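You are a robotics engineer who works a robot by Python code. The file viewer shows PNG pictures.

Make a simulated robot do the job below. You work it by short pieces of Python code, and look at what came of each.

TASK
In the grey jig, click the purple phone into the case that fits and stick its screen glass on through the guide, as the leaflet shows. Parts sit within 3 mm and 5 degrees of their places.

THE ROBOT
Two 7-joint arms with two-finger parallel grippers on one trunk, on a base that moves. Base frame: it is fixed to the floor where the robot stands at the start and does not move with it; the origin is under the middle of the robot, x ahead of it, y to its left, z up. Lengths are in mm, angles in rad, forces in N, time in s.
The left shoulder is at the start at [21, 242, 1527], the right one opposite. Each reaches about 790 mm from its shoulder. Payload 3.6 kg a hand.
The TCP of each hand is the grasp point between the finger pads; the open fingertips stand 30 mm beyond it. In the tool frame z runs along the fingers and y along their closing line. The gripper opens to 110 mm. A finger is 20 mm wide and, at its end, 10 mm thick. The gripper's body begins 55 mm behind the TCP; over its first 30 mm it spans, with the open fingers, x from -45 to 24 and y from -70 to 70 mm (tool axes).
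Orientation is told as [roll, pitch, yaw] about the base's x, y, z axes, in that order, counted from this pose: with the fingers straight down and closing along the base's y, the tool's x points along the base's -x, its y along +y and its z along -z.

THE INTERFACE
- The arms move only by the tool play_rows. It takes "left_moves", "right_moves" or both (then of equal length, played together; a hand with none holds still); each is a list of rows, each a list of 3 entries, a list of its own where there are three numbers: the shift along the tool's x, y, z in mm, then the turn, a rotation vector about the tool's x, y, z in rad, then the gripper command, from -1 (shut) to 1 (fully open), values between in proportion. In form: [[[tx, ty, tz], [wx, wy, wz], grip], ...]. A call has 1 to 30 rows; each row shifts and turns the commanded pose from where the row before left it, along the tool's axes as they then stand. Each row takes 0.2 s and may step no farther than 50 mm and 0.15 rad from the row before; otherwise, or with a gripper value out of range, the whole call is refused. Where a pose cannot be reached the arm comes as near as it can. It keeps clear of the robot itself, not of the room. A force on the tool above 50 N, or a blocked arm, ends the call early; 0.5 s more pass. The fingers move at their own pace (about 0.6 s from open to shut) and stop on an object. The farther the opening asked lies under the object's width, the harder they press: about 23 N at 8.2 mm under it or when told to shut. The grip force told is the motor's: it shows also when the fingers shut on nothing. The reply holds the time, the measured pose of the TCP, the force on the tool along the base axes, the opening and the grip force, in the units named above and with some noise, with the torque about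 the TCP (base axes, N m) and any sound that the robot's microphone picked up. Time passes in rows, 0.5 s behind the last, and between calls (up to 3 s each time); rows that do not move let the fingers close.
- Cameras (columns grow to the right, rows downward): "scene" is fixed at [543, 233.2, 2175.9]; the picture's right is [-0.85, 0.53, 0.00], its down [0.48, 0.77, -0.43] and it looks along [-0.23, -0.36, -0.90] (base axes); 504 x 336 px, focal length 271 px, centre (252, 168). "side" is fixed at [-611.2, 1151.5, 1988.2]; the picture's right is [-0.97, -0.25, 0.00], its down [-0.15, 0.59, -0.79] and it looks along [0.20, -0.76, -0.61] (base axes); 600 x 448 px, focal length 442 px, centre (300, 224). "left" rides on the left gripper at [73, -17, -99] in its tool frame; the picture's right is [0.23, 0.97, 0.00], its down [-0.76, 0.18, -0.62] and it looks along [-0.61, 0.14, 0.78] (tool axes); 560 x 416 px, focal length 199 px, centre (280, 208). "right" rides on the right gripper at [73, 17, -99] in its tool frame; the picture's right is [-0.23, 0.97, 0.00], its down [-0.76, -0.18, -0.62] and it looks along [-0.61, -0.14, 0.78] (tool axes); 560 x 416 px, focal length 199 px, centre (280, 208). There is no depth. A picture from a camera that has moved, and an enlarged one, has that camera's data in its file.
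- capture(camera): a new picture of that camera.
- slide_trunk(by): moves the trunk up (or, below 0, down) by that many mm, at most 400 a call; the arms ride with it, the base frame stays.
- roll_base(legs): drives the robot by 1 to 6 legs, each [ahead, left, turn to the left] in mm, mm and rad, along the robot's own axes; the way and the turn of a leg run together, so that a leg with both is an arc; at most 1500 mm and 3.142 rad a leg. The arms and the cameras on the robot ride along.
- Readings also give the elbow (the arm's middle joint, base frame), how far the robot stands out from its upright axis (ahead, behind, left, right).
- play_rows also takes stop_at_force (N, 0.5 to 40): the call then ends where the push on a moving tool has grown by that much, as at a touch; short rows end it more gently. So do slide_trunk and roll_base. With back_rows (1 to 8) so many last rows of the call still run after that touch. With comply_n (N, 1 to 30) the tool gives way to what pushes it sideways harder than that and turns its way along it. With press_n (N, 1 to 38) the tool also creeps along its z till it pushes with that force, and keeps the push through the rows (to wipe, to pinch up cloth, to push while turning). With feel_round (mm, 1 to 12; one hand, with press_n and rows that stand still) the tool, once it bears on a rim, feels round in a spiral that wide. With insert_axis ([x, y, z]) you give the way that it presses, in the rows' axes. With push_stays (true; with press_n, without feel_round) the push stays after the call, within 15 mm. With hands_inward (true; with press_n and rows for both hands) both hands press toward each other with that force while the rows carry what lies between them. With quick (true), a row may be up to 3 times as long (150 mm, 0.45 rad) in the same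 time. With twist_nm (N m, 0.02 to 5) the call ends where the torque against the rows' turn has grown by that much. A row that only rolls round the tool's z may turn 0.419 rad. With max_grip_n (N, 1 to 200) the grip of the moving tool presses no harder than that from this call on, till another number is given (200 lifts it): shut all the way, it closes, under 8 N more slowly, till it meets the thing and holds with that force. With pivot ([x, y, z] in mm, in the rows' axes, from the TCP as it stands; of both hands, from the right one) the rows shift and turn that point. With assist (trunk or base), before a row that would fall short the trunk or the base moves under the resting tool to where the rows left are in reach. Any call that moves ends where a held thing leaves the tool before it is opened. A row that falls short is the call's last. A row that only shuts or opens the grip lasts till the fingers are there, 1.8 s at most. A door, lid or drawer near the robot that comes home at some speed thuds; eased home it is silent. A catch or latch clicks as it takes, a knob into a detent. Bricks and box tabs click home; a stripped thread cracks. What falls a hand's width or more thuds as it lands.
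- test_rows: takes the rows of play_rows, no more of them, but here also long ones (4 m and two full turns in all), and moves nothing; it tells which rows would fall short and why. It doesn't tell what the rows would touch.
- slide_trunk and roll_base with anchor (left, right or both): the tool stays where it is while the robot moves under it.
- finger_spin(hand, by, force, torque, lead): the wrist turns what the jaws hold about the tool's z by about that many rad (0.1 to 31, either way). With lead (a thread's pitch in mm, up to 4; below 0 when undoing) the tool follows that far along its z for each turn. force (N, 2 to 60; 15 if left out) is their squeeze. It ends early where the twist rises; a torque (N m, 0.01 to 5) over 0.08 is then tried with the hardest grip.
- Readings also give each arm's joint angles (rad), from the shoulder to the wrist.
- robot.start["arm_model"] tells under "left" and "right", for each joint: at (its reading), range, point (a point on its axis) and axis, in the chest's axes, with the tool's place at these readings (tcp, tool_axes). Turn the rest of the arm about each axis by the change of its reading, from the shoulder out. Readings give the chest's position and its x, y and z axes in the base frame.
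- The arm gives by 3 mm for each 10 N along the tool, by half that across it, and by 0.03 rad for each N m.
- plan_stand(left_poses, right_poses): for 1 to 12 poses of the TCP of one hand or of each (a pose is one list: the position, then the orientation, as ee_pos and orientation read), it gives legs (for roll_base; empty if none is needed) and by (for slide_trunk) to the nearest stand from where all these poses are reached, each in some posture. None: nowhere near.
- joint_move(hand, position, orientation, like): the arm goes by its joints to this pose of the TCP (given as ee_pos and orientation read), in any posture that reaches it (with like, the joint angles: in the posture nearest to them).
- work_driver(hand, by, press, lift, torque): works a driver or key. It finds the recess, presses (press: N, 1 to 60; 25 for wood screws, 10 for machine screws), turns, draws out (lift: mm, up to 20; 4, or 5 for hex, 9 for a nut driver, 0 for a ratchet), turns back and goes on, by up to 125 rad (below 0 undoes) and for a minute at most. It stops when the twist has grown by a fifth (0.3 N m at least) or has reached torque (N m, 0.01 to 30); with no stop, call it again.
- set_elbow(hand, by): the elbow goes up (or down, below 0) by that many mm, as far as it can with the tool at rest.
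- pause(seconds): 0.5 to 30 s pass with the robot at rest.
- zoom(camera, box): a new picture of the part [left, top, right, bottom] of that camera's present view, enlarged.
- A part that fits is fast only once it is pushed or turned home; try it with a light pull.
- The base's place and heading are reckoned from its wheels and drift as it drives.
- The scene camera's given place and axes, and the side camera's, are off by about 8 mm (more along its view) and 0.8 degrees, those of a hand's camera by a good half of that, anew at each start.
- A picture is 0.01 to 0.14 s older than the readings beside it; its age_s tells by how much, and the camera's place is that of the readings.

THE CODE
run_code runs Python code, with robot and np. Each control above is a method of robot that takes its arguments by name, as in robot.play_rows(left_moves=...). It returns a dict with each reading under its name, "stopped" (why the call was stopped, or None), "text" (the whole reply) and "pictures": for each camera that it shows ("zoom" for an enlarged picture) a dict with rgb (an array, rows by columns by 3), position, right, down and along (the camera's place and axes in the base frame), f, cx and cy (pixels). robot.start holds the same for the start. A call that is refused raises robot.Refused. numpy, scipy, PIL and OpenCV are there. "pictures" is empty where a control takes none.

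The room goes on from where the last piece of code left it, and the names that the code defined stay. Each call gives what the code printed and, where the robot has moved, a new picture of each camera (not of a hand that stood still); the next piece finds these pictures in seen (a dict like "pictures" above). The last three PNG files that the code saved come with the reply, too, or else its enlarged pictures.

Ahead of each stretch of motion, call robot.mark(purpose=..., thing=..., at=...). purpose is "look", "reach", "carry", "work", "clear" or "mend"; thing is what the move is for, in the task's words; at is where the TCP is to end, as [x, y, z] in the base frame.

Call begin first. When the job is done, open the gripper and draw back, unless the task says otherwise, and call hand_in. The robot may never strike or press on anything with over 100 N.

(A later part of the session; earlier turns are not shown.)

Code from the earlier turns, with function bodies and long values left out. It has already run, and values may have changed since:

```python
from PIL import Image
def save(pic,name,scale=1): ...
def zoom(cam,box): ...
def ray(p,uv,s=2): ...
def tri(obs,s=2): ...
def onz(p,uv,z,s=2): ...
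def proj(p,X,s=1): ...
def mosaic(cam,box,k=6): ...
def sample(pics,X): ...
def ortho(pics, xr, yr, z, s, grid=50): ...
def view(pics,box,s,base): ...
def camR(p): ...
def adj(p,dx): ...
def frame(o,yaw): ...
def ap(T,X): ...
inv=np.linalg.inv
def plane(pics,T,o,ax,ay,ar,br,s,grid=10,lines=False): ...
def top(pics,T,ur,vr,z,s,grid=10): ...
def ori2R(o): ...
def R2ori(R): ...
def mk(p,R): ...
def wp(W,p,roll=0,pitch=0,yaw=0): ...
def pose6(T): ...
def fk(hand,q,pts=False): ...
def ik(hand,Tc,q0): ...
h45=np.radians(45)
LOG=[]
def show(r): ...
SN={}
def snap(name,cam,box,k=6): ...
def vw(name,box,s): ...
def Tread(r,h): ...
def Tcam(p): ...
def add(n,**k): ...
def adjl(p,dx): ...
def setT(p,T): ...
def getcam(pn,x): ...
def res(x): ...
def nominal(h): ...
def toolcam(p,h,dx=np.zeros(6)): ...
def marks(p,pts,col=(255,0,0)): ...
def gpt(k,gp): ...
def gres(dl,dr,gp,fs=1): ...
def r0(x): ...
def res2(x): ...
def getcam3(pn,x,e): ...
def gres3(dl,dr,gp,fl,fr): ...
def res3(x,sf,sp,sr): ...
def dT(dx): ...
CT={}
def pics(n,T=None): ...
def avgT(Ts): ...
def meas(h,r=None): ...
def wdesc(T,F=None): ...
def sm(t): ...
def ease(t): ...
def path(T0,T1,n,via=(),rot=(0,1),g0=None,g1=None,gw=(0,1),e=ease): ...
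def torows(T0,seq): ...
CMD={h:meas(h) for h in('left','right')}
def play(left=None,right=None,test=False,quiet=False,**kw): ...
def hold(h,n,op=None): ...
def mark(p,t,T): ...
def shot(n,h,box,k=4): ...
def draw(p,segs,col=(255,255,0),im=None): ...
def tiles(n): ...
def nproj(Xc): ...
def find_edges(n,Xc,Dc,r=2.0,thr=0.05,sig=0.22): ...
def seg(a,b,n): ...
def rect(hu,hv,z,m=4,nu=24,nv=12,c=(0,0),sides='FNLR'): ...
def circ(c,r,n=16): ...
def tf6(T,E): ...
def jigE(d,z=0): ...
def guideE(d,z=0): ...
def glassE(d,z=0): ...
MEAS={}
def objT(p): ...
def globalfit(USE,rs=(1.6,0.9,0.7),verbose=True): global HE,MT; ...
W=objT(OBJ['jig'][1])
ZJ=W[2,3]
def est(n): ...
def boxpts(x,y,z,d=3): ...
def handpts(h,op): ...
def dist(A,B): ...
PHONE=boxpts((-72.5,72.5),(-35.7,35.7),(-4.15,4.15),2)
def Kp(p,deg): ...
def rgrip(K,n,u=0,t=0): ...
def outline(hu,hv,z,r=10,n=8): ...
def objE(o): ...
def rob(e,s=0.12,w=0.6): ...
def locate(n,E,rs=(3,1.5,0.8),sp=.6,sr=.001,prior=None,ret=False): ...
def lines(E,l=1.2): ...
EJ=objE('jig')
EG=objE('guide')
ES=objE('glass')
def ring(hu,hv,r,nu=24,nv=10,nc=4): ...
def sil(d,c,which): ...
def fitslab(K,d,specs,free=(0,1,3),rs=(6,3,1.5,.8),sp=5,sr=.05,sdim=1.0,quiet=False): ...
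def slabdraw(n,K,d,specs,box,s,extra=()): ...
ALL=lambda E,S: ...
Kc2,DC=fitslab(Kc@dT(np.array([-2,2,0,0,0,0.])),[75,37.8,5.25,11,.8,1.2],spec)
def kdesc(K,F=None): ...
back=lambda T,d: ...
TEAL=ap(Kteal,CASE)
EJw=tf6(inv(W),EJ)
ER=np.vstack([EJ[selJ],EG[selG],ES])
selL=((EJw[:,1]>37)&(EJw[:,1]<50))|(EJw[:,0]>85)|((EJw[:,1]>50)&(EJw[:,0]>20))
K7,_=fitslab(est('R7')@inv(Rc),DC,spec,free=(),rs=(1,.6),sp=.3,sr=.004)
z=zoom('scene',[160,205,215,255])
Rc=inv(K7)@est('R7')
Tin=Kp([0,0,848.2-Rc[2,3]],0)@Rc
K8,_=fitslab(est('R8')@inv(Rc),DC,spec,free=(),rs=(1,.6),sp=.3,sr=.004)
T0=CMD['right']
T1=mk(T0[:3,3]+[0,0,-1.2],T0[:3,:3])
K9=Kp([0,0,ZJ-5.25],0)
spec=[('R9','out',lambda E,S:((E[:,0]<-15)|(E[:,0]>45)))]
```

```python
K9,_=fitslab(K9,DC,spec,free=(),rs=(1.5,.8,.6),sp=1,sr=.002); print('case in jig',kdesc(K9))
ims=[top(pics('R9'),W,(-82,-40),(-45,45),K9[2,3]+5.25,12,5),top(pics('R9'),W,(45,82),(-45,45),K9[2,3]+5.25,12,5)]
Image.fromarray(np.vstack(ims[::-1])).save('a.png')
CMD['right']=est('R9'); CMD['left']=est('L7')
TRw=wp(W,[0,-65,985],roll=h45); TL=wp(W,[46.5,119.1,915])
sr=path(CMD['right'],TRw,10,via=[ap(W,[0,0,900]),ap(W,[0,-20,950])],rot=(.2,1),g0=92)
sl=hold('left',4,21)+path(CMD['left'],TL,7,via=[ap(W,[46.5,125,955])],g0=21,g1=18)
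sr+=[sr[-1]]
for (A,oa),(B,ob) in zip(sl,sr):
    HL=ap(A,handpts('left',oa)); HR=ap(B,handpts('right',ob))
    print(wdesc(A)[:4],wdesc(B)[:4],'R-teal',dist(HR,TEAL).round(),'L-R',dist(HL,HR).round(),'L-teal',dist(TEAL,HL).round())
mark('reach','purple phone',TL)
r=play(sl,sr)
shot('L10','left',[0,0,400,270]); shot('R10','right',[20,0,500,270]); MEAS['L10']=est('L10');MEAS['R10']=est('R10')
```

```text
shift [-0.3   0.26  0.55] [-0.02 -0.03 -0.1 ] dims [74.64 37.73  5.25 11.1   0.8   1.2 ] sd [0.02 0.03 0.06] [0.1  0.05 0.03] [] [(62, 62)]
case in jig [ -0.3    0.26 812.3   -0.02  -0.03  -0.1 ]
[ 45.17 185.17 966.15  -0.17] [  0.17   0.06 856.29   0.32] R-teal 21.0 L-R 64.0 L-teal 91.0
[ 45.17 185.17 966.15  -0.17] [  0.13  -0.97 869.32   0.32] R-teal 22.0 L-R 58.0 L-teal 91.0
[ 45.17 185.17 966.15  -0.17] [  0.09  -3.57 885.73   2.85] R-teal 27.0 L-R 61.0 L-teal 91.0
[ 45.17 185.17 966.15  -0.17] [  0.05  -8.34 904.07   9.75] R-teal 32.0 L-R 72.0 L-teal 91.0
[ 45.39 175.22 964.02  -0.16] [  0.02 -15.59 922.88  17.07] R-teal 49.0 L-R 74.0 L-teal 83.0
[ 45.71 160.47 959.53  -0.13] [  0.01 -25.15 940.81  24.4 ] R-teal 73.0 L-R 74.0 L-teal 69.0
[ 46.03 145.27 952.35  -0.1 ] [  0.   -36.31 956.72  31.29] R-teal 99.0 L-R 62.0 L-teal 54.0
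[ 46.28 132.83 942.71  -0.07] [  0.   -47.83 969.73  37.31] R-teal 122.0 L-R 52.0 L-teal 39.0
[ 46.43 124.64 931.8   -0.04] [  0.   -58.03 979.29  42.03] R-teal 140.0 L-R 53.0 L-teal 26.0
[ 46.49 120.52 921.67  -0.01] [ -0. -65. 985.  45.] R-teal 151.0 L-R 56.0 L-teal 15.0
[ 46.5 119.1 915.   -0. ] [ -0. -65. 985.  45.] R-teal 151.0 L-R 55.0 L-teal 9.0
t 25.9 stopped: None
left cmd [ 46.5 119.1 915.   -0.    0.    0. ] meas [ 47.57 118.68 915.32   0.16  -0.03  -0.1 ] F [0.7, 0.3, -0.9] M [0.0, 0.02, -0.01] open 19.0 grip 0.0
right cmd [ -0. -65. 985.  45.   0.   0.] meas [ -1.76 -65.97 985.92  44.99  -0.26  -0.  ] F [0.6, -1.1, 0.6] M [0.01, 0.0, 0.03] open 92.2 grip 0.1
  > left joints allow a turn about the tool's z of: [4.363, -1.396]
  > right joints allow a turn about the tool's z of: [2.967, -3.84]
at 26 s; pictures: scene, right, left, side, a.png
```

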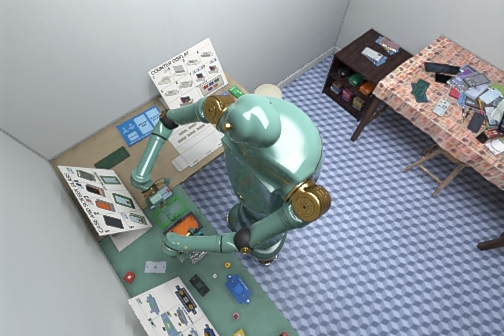

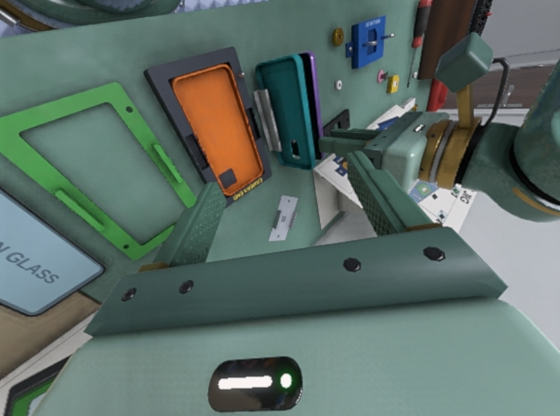

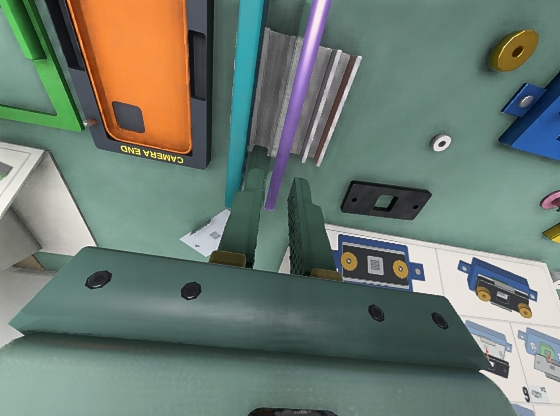

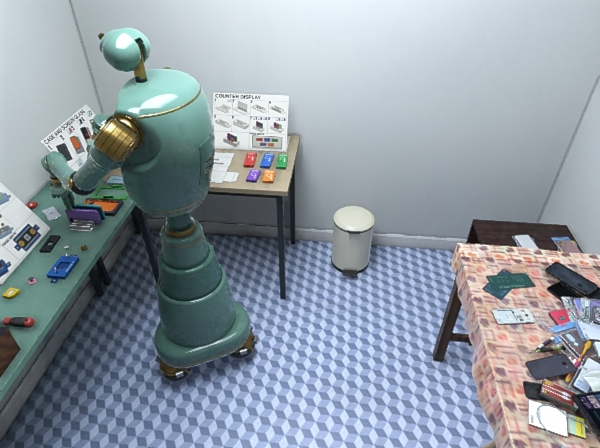

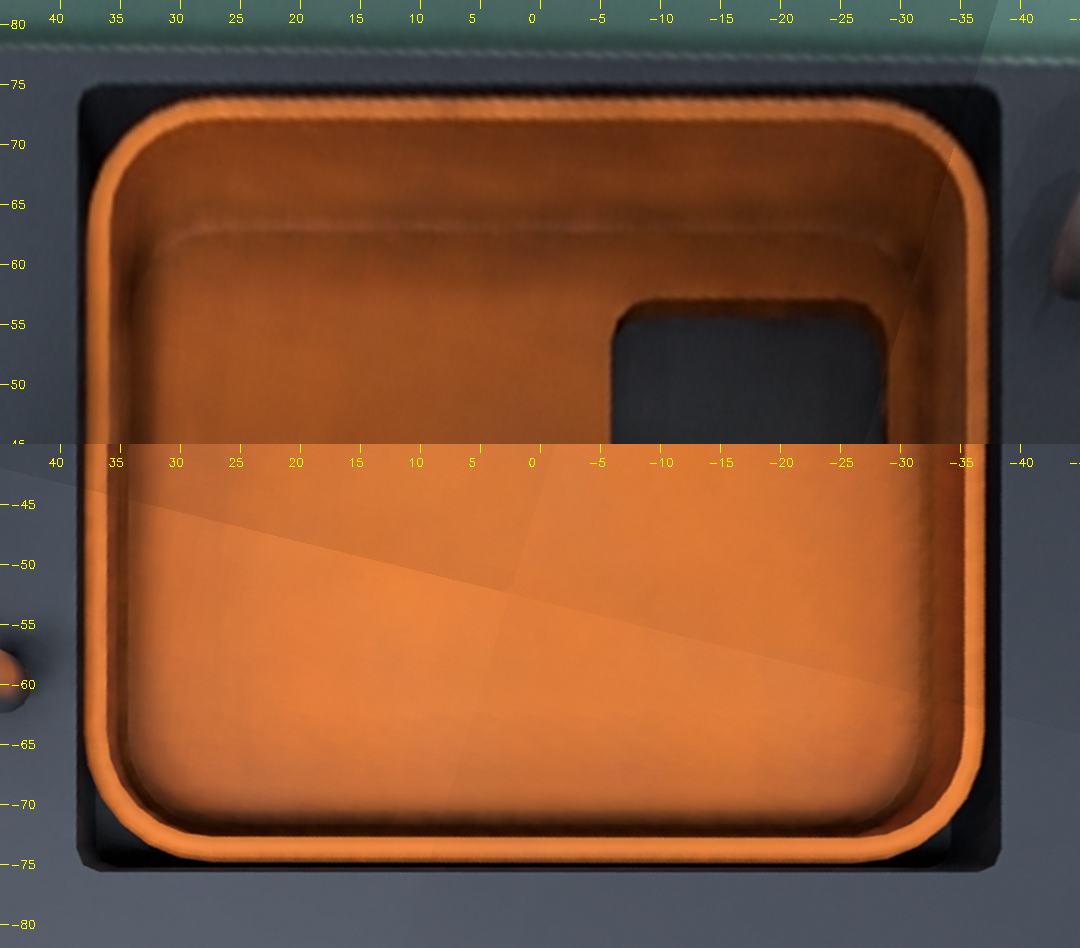

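```python
selO=(np.abs(EJw[:,1])>41)|(np.abs(EJw[:,0])>80)
locate('L10',np.vstack([EJ[selO],EG]),sp=1); locate('R10',np.vstack([EJ[selO],EG]),sp=1)
p=setT(vw('L10',[190,0,380,260],4),CT['L10'])
Image.fromarray(draw(p,[ap(W,[[-54,v,z],[75,v,z]]) for v,z in((83.2,878.4),(93.7,878.4),(115,874.3),(123.3,874.3))])).save('a.png')
ims=[top(pics(n),W,(-80,100),(105,135),874.0,6) for n in('L1','L2','L3','L6','L10','R1','R3','R10')]
Image.fromarray(np.hstack(ims)).save('b.png')
```

```text
L10 shift [0.56 0.17 0.12] mrad [-0.37  0.01  0.09] n 76 inl 75 TCP [ 47.01 118.86 915.2    0.18  -0.03  -0.11]
R10 shift [-0.81 -0.73 -0.17] mrad [-0.51 -0.14  0.15] n 205 inl 193 TCP [ -0.95 -66.6  985.53  45.02  -0.26  -0.02]
at 26 s; pictures: a.png, b.png
```

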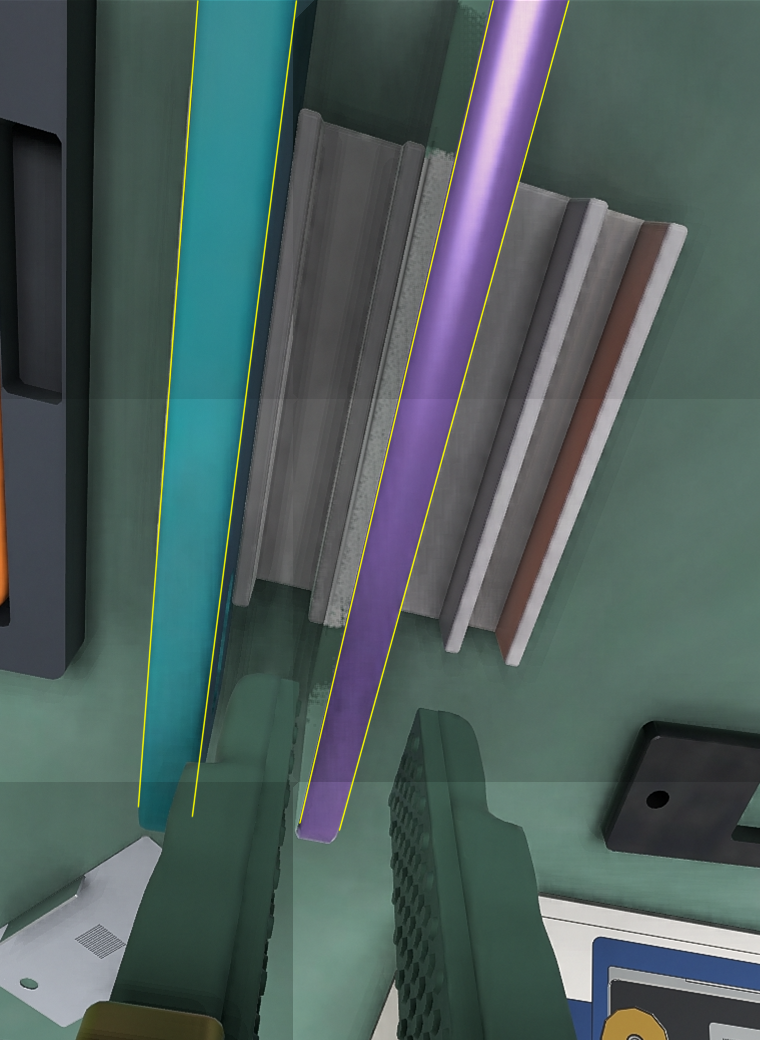

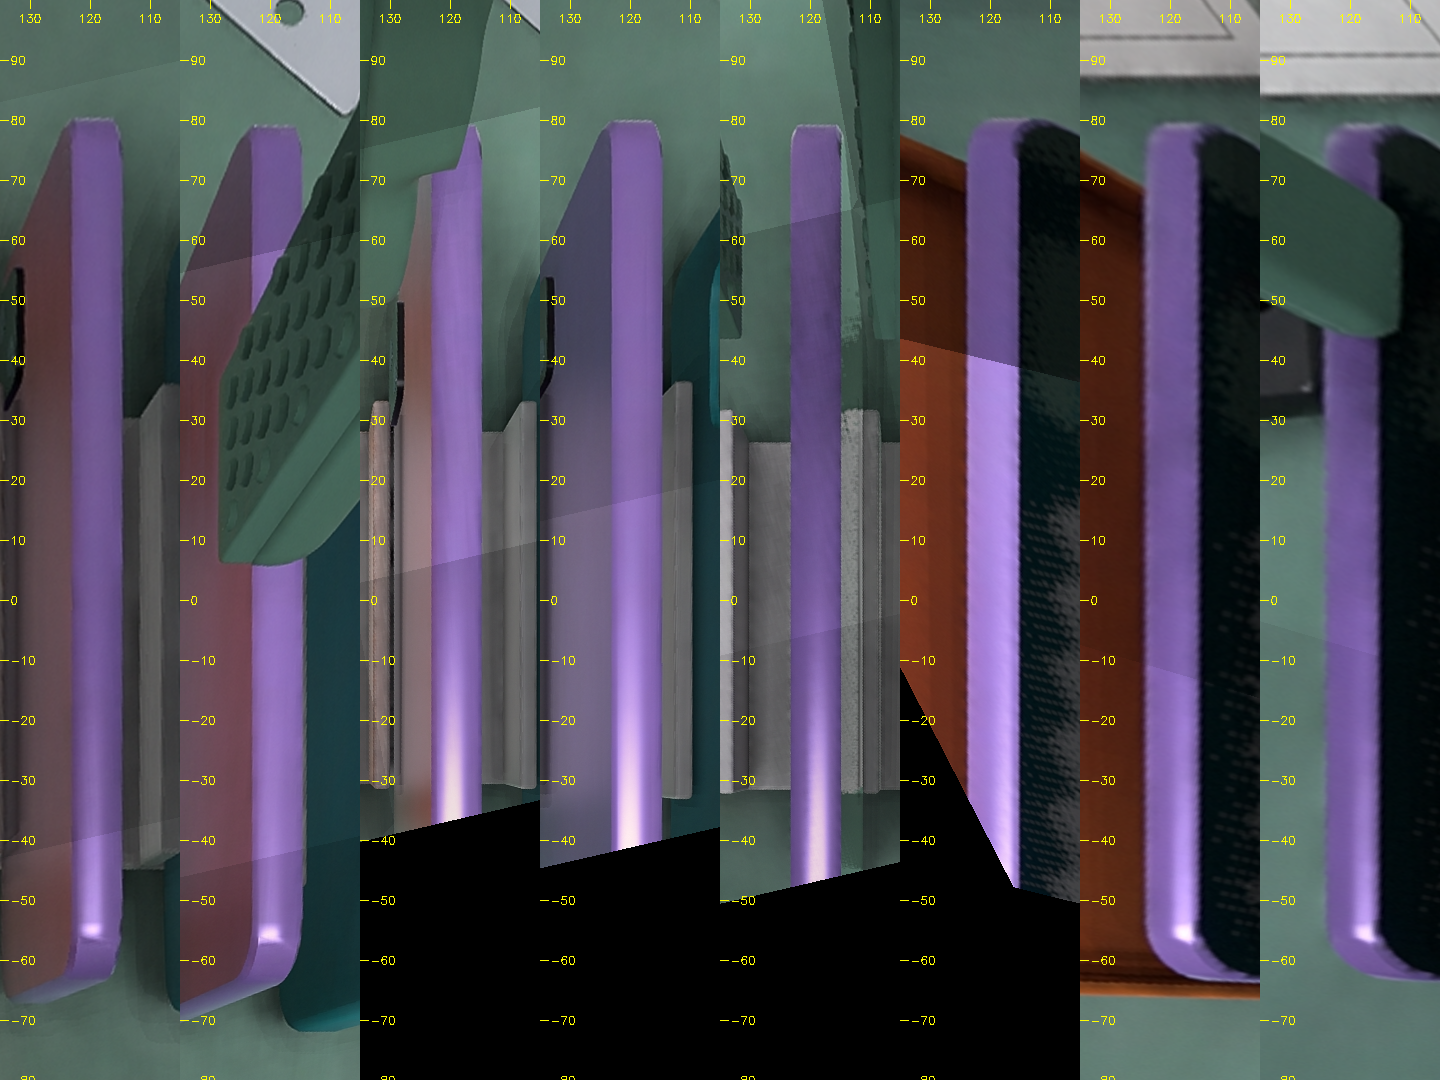

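```python
TG=wp(W,[46.5,119.2,882])
mark('reach','purple phone',TG)
r=play(path(CMD['left'],TG,4,g0=18)+[(TG,0)])
shot('L11','left',[0,0,330,270]); MEAS['L11']=est('L11'); locate('L11',np.vstack([EJ[selO],EG]),sp=1)
Kph=Kp([10.2,119.1,838.9],90)
Lp=inv(Kph)@est('L11'); CMD['right']=est('R10')
KH=Kp([0,112,964],45); TLh=KH@Lp; p0=CMD['left'][:3,3]
sl=path(CMD['left'],TLh,14,via=[p0+[0,0,60],p0+[0,5,118]],rot=(.45,1),g0=0)
TRp=rgrip(KH,60)
sr=hold('right',8)+path(CMD['right'],TRp,8,via=[ap(W,[0,0,1015])],g0=92)
sl=sl+[sl[-1]]*2
for (A,_),(B,_) in zip(sl,sr):
    c_=ap(A@inv(Lp),PHONE); HL=ap(A,handpts('left',8)); HR=ap(B,handpts('right',92))
    print(wdesc(A)[:4],'phone-teal',dist(c_,TEAL).round(),'L-R',dist(HL,HR).round(),'phone-R',dist(c_,HR).round())
play(sl,sr,test=True)
Image.fromarray(SN['L11']['base']['rgb']).save('a.png')
```

```text
t 27.5 stopped: None
left cmd [ 46.5 119.2 882.    0.    0.   -0. ] meas [ 46.65 118.78 882.15   0.07  -0.22  -0.12] F [-0.7, 0.2, 1.4] M [0.07, -0.07, 0.0] open 8.2 grip 23.1
  > left joints allow a turn about the tool's z of: [4.189, -1.745]
L11 shift [-0.33 -0.01  0.28] mrad [ 0.55  0.12 -0.73] n 61 inl 58 TCP [ 46.98 118.77 881.87   0.04  -0.22  -0.08]
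[ 46.5  119.22 888.2    0.  ] phone-teal 22.0 L-R 60.0 phone-R 172.0
[ 46.51 119.31 897.4    0.  ] phone-teal 22.0 L-R 60.0 phone-R 166.0
[ 46.51 119.57 908.96   0.  ] phone-teal 22.0 L-R 58.0 phone-R 159.0
[ 46.47 120.07 922.15   0.  ] phone-teal 22.0 L-R 58.0 phone-R 151.0
[ 46.35 120.92 936.11   0.  ] phone-teal 23.0 L-R 58.0 phone-R 144.0
[ 46.07 122.19 949.96   0.  ] phone-teal 25.0 L-R 59.0 phone-R 138.0
[ 45.56 123.92 962.83  -4.09] phone-teal 22.0 L-R 67.0 phone-R 134.0
[ 44.78 126.14 973.96 -11.79] phone-teal 23.0 L-R 84.0 phone-R 132.0
[ 43.69 128.78 982.8  -19.25] phone-teal 31.0 L-R 92.0 phone-R 122.0
[ 42.34 131.74 989.09 -26.25] phone-teal 39.0 L-R 92.0 phone-R 108.0
[ 40.81 134.83 992.9  -32.56] phone-teal 46.0 L-R 82.0 phone-R 91.0
[ 39.24 137.79 994.64 -37.93] phone-teal 51.0 L-R 65.0 phone-R 74.0
[ 37.82 140.33 994.95 -42.14] phone-teal 55.0 L-R 48.0 phone-R 59.0
[ 36.78 142.15 994.62 -44.96] phone-teal 57.0 L-R 33.0 phone-R 46.0
[ 36.78 142.15 994.62 -44.96] phone-teal 57.0 L-R 23.0 phone-R 34.0
[ 36.78 142.15 994.62 -44.96] phone-teal 57.0 L-R 18.0 phone-R 28.0
left_moves max step 14.0 0.134
right_moves max step 22.6 0.001
every row is in reach
at 28 s; pictures: scene, left, side, a.png
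```

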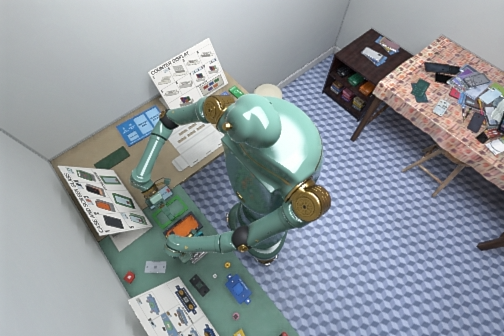

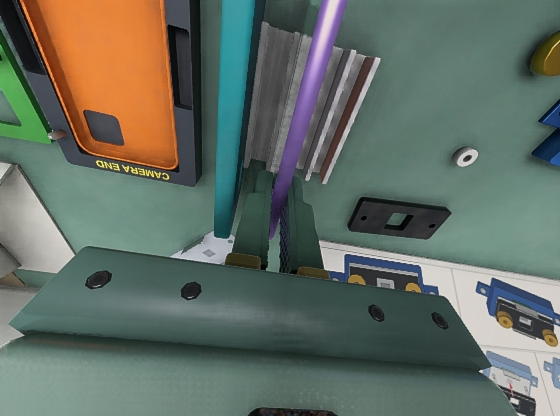

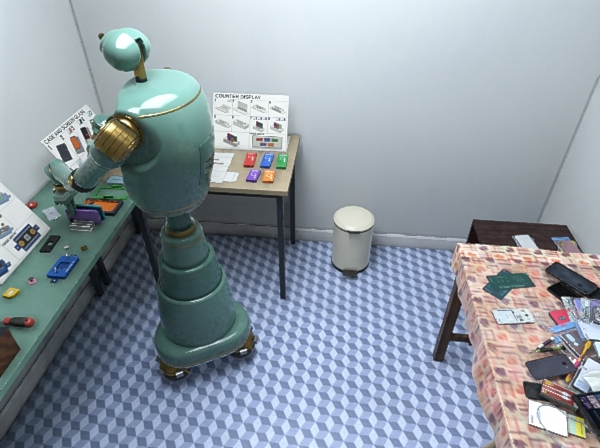

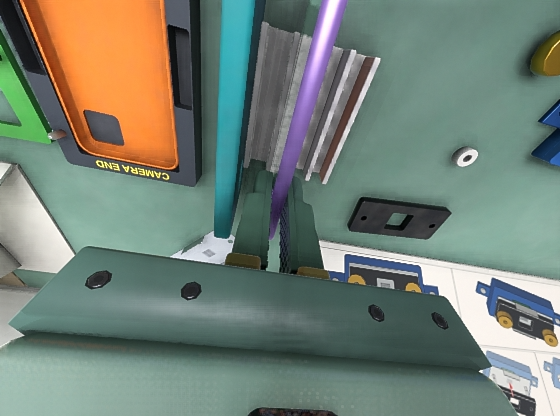

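```python
mark('carry','purple phone',TLh)
r=play(sl[:2])
snap('R11','right',[270,30,350,180],6); CT['R11']=CT['R10'].copy()
SN['L12']=snap('L12','left',[240,0,370,260],4)
a_=vw('L11',[240,0,330,260],4)['rgb']; b_=vw('L12',[240,0,330,260],4)['rgb']
Image.fromarray(np.hstack([a_,b_])).save('a.png')
Image.fromarray(np.vstack([plane(pics(n),W,[0,115,0],[1,0,0],[0,0,1],(-80,100),(850,910),6) for n in('R10','R11')])).save('b.png')
```

```text
t 28.3 stopped: None
left cmd [ 46.51 119.31 897.4    0.     0.     0.  ] meas [ 47.34 118.7  896.21   0.04  -0.26  -0.15] F [0.0, -0.4, -1.5] M [0.02, -0.08, 0.04] open 8.2 grip 22.6
  > left joints allow a turn about the tool's z of: [4.363, -1.571]
at 28 s; pictures: scene, left, side, a.png, b.png
```

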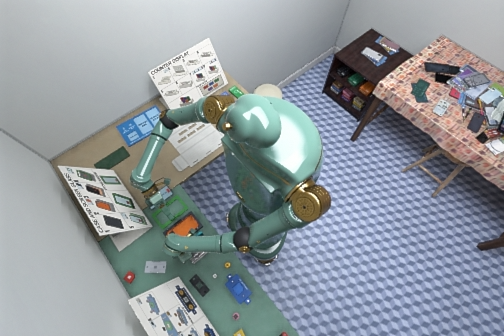

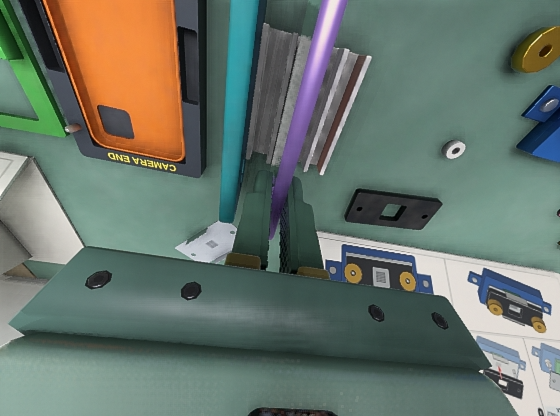

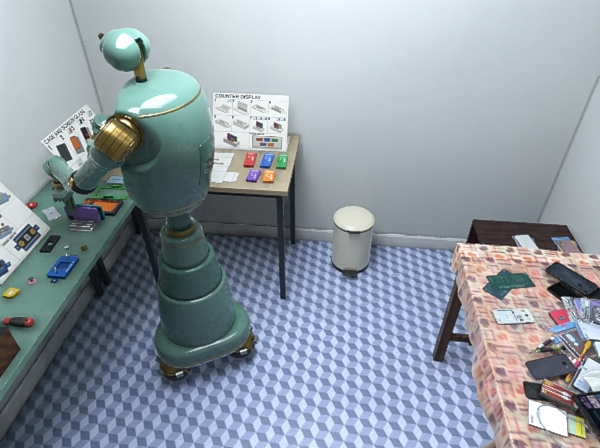

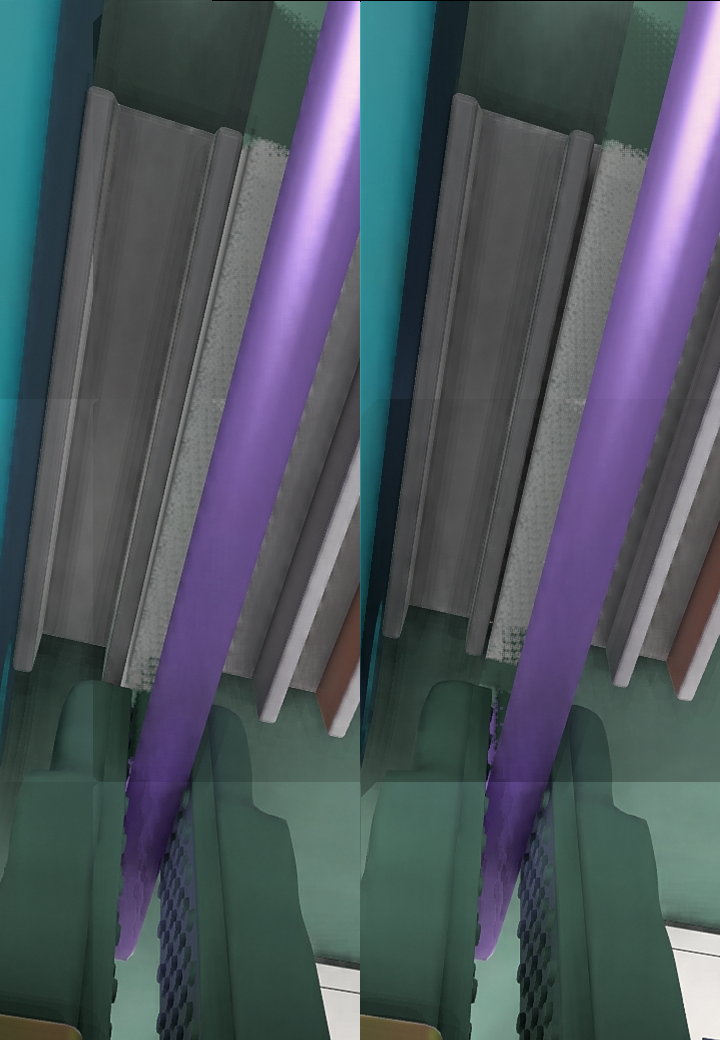

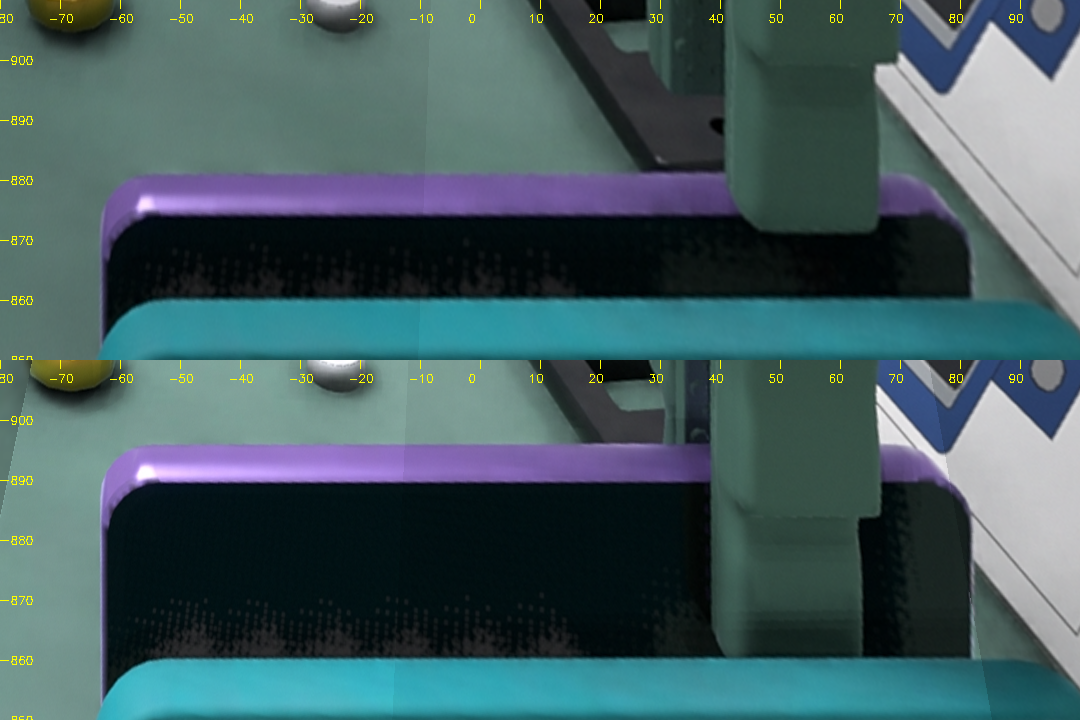

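```python
mark('carry','purple phone',TLh)
r=play(sl[2:],sr[2:])
shot('R13','right',[0,0,480,340]); shot('L13','left',[150,0,400,270]); MEAS['R13']=est('R13');MEAS['L13']=est('L13')
locate('R13',np.vstack([EJ[selO],EG]),rs=(4,2,1,.8),sp=1); locate('L13',np.vstack([EG,ES]),sp=1)
Kx=est('L13')@inv(Lp); DP=[72.4,35.55,4.15,9,1.5,1.5]
specP=[('R13','out',lambda E,S:~((S=='L')&(E[:,0]>5)&(E[:,0]<55))),
('L13','bot',lambda E,S:(S=='L')&(E[:,0]>-35)&(E[:,0]<25)),('L13','top',lambda E,S:(S=='R')&(E[:,0]>-60)&(E[:,0]<40))]
Image.fromarray(slabdraw('R13',Kx,DP,specP,[180,20,350,245],6)).save('a.png')
Image.fromarray(slabdraw('L13',Kx,DP,specP,[240,0,370,260],5)).save('b.png')
```

```text
t 31.5 stopped: None
left cmd [ 36.78 142.15 994.62 -44.96  -0.21   0.1 ] meas [ 36.35 142.06 995.7  -44.76  -0.46   0.15] F [1.1, -1.1, -1.6] M [0.08, -0.1, 0.0] open 8.2 grip 23.0
right cmd [   0.     69.57 1006.43   45.      0.      0.  ] meas [  -0.64   71.16 1006.57   44.97   -0.06    0.02] F [0.6, 0.1, 0.7] M [0.0, 0.01, -0.01] open 92.2 grip 0.1
  > left joints allow a turn about the tool's z of: [4.014, -1.92]
  > right joints allow a turn about the tool's z of: [2.094, -4.014]
R13 shift [-0.42 -0.99  0.05] mrad [-0.28  0.55 -0.53] n 100 inl 98 TCP [  -0.22   70.5  1005.83   44.99   -0.06    0.06]
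L13 shift [ 0.41  1.11 -0.74] mrad [0.42 0.63 0.6 ] n 166 inl 142 TCP [ 35.93 143.37 995.45 -44.79  -0.46   0.1 ]
at 31 s; pictures: scene, right, left, side, a.png, b.png
```

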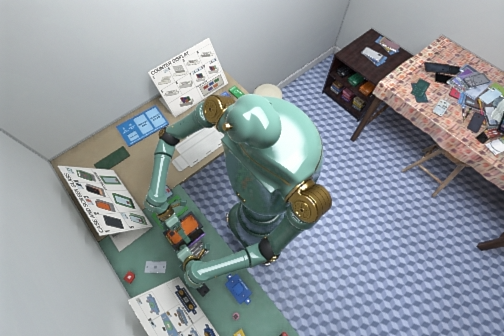

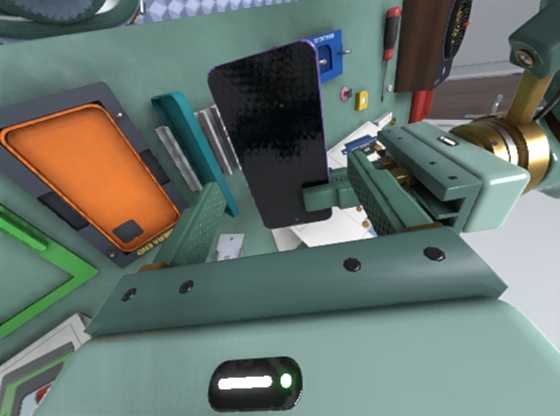

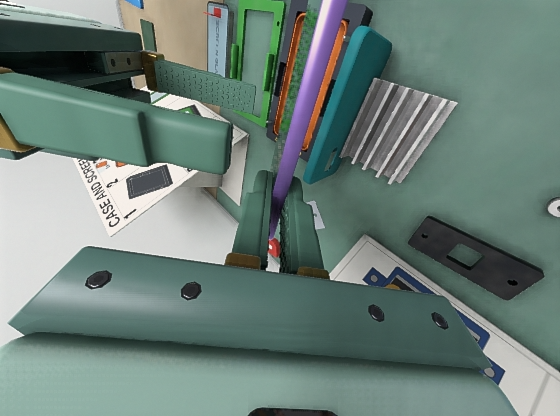

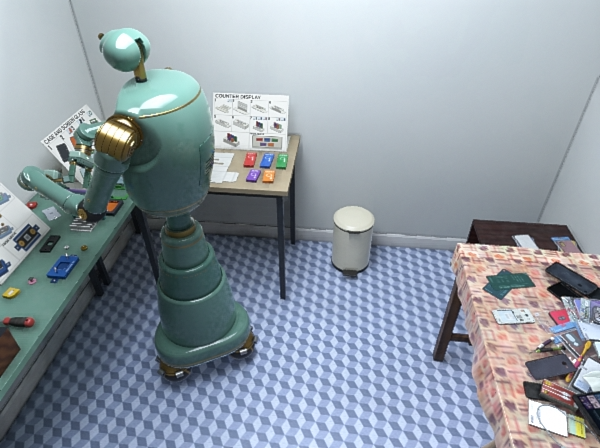

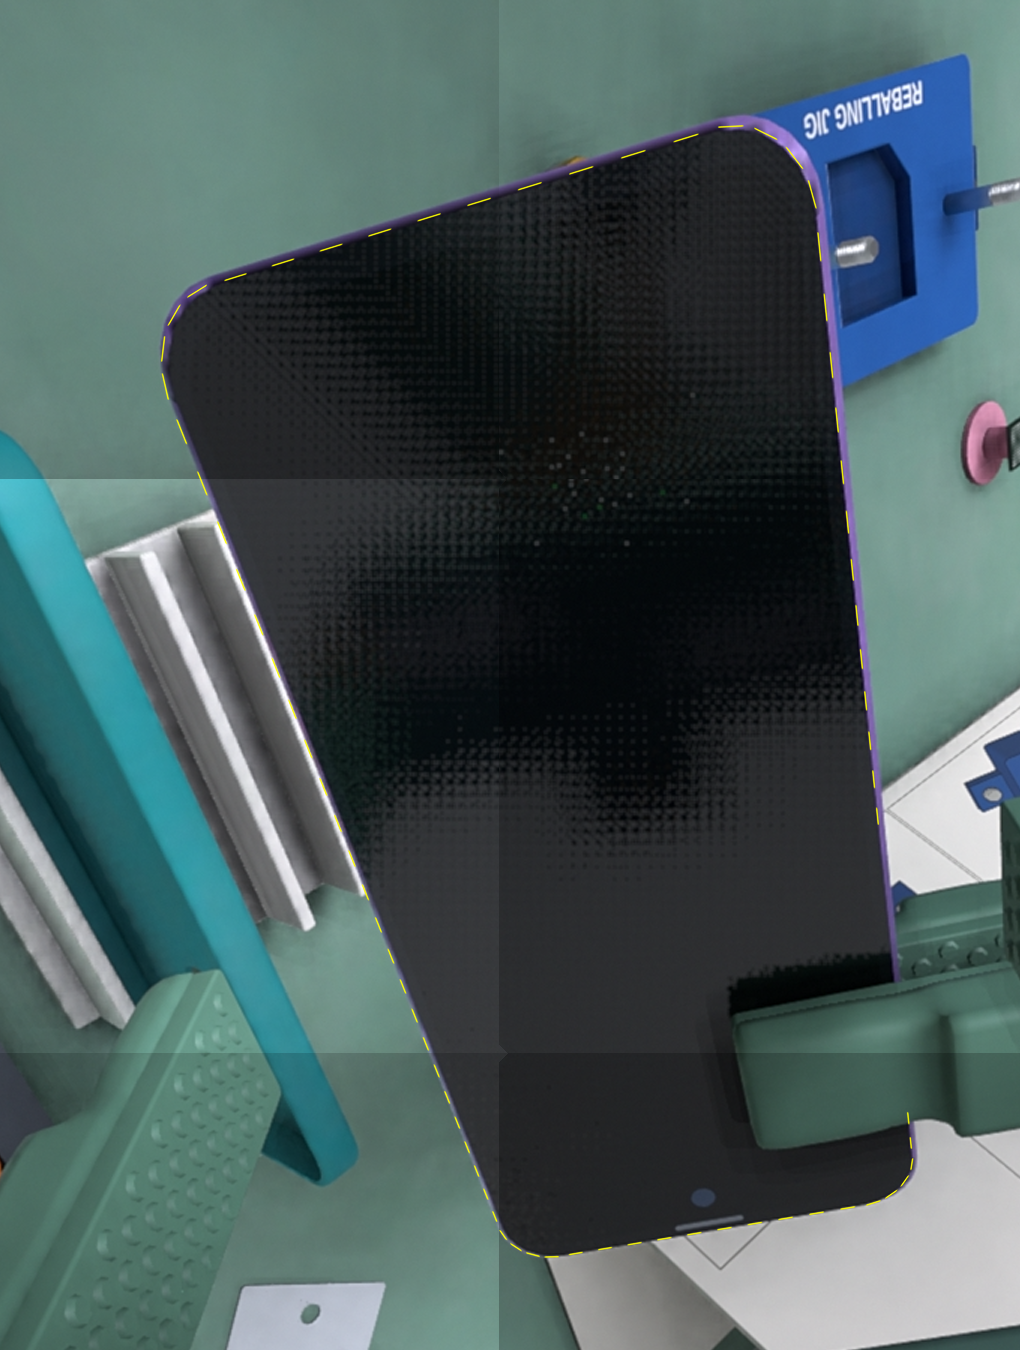

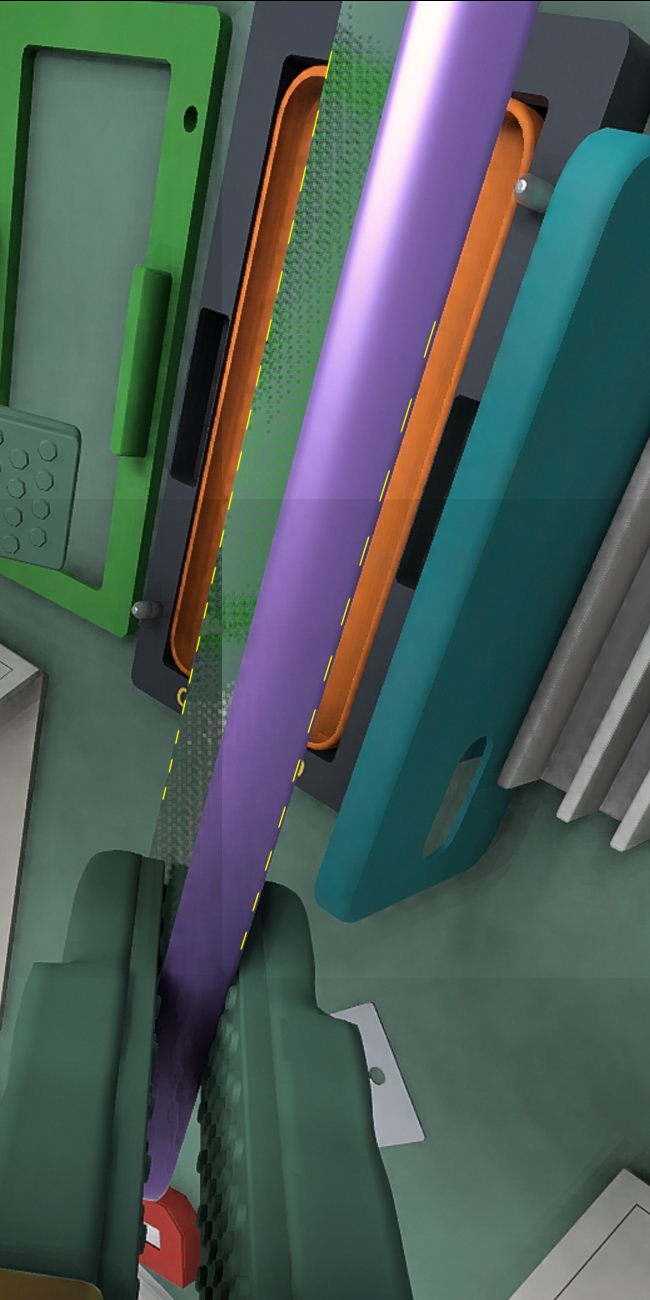

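```python
T_=CT['R13']; snap('R13s','right',[195,30,340,235],6); CT['R13s']=T_
DS=[71.7,34.8,4.15,8.5,0.0,1.0]
specP=[('R13s','out',lambda E,S:~((S=='L')&(E[:,0]>15)&(E[:,0]<60))),
('L13','bot',lambda E,S:(S=='L')&(E[:,0]>-35)&(E[:,0]<25)),('L13','top',lambda E,S:(S=='R')&(E[:,0]>-60)&(E[:,0]<10))]
K13,DS=fitslab(Kx@dT(np.array([-.3,.3,0,0,0,0.])),DS,specP,rs=(1.2,.8,.6),sp=1.5,sr=.01)
print(kdesc(Kx),kdesc(K13),'right TCP in phone',wdesc(est('R13'),K13))
o_=[ap(K13,outline(DS[0],DS[1],4.15,DS[3],12))]
ims=[]
for ur in((55,78),(-78,-55)):
    ims.append(np.hstack([top(pics('R13s'),K13,ur,vr,4.15,24,2) for vr in((18,41),(-41,-18))]))
Image.fromarray(np.vstack(ims)).save('a.png')
```

```text
shift [-0.09  0.13 -0.09] [-0.26 -0.08 -0.03] dims [72.01 34.97  4.15  9.29  0.    1.  ] sd [0.07 0.03 0.04] [0.05 0.07 0.04] [0.07 0.03 0.16] [(76, 73), (12, 12), (13, 13)]
[ -0.71 113.31 964.58  45.17  -0.25   0.01] [ -1.1  113.68 964.82  44.91  -0.28  -0.07] right TCP in phone [ 1.13 -1.63 59.52  0.08  0.26 -0.07]
at 31 s; pictures: a.png
```

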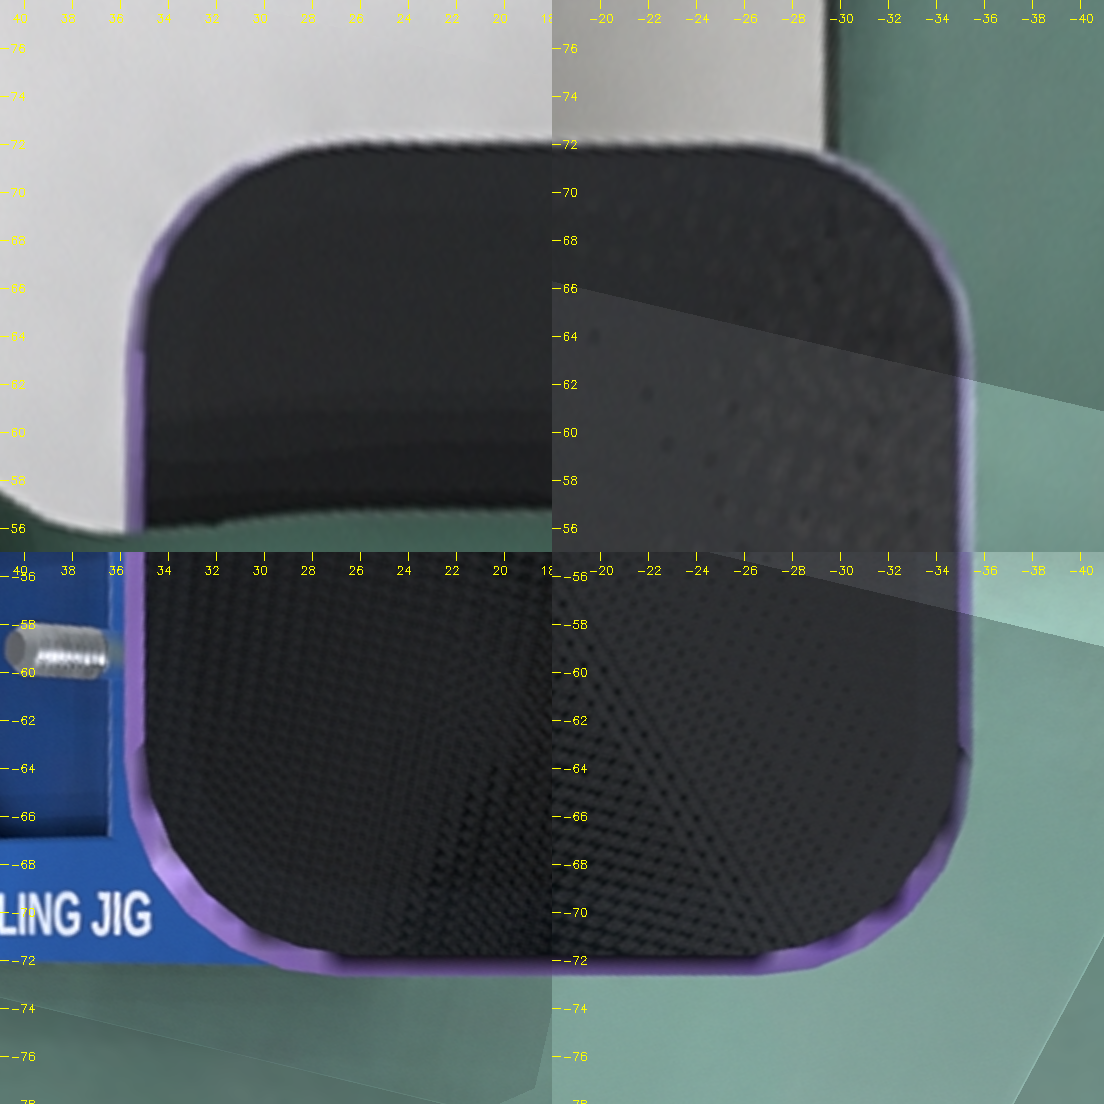

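```python
CMD['right']=est('R13'); CMD['left']=est('L13')
TG=rgrip(K13,29.8)
mark('reach','purple phone',TG)
r=play(right=path(CMD['right'],TG,4,via=[ap(K13,[0,0,45])],rot=(0,.7),g0=92,g1=84)+[(TG,0)])
print(r['left_contact_force'],r['left_opening'])
shot('R14','right',[0,0,480,340]); shot('L14','left',[150,0,400,270]); MEAS['R14']=est('R14');MEAS['L14']=est('L14')
locate('R14',np.vstack([EJ[selO],EG]),rs=(4,2,1,.8),sp=1); locate('L14',np.vstack([EG,ES]),sp=1)
T_=CT['R14']; snap('R14s','right',[175,30,345,255],6); CT['R14s']=T_
specP=[('R14s','out',lambda E,S:((E[:,0]<-20)|((S=='R')&(E[:,0]>40))|((E[:,0]>62)&(E[:,1]<-20)))),
('L14','bot',lambda E,S:(S=='L')&(E[:,0]>-35)&(E[:,0]<-12)),('L14','top',lambda E,S:(S=='R')&(E[:,0]>-60)&(E[:,0]<-10))]
Kx=est('L14')@inv(est('L13'))@K13
Image.fromarray(slabdraw('R14s',Kx,DS,specP,[175,30,345,255],6)).save('a.png')
Image.fromarray(slabdraw('L14',Kx,DS,specP,[150,0,400,270],4)).save('b.png')
print('right TCP in phone (pred)',wdesc(est('R14'),Kx))
```

```text
t 33.6 stopped: None
right cmd [ -1.23  92.64 985.92  44.91  -0.28  -0.07] meas [ -1.56  92.27 986.02  45.07  -0.12  -0.04] F [1.3, 1.6, 0.9] M [0.05, 0.03, 0.02] open 71.4 grip 22.8
  > right joints allow a turn about the tool's z of: [2.094, -4.014]
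[-1.5, -2.0, -4.1] 8.2
R14 shift [-0.35 -0.79 -0.75] mrad [-0.51  0.59 -0.39] n 88 inl 87 TCP [ -1.2   91.18 986.    45.1   -0.11  -0.  ]
L14 shift [ 0.26  1.15 -0.39] mrad [-0.03  0.51  0.59] n 162 inl 124 TCP [ 36.03 142.42 994.85 -44.73  -0.55   0.08]
right TCP in phone (pred) [-0.06  0.17 30.73  0.13  0.25 -0.12]
at 34 s; pictures: scene, right, side, a.png, b.png
```

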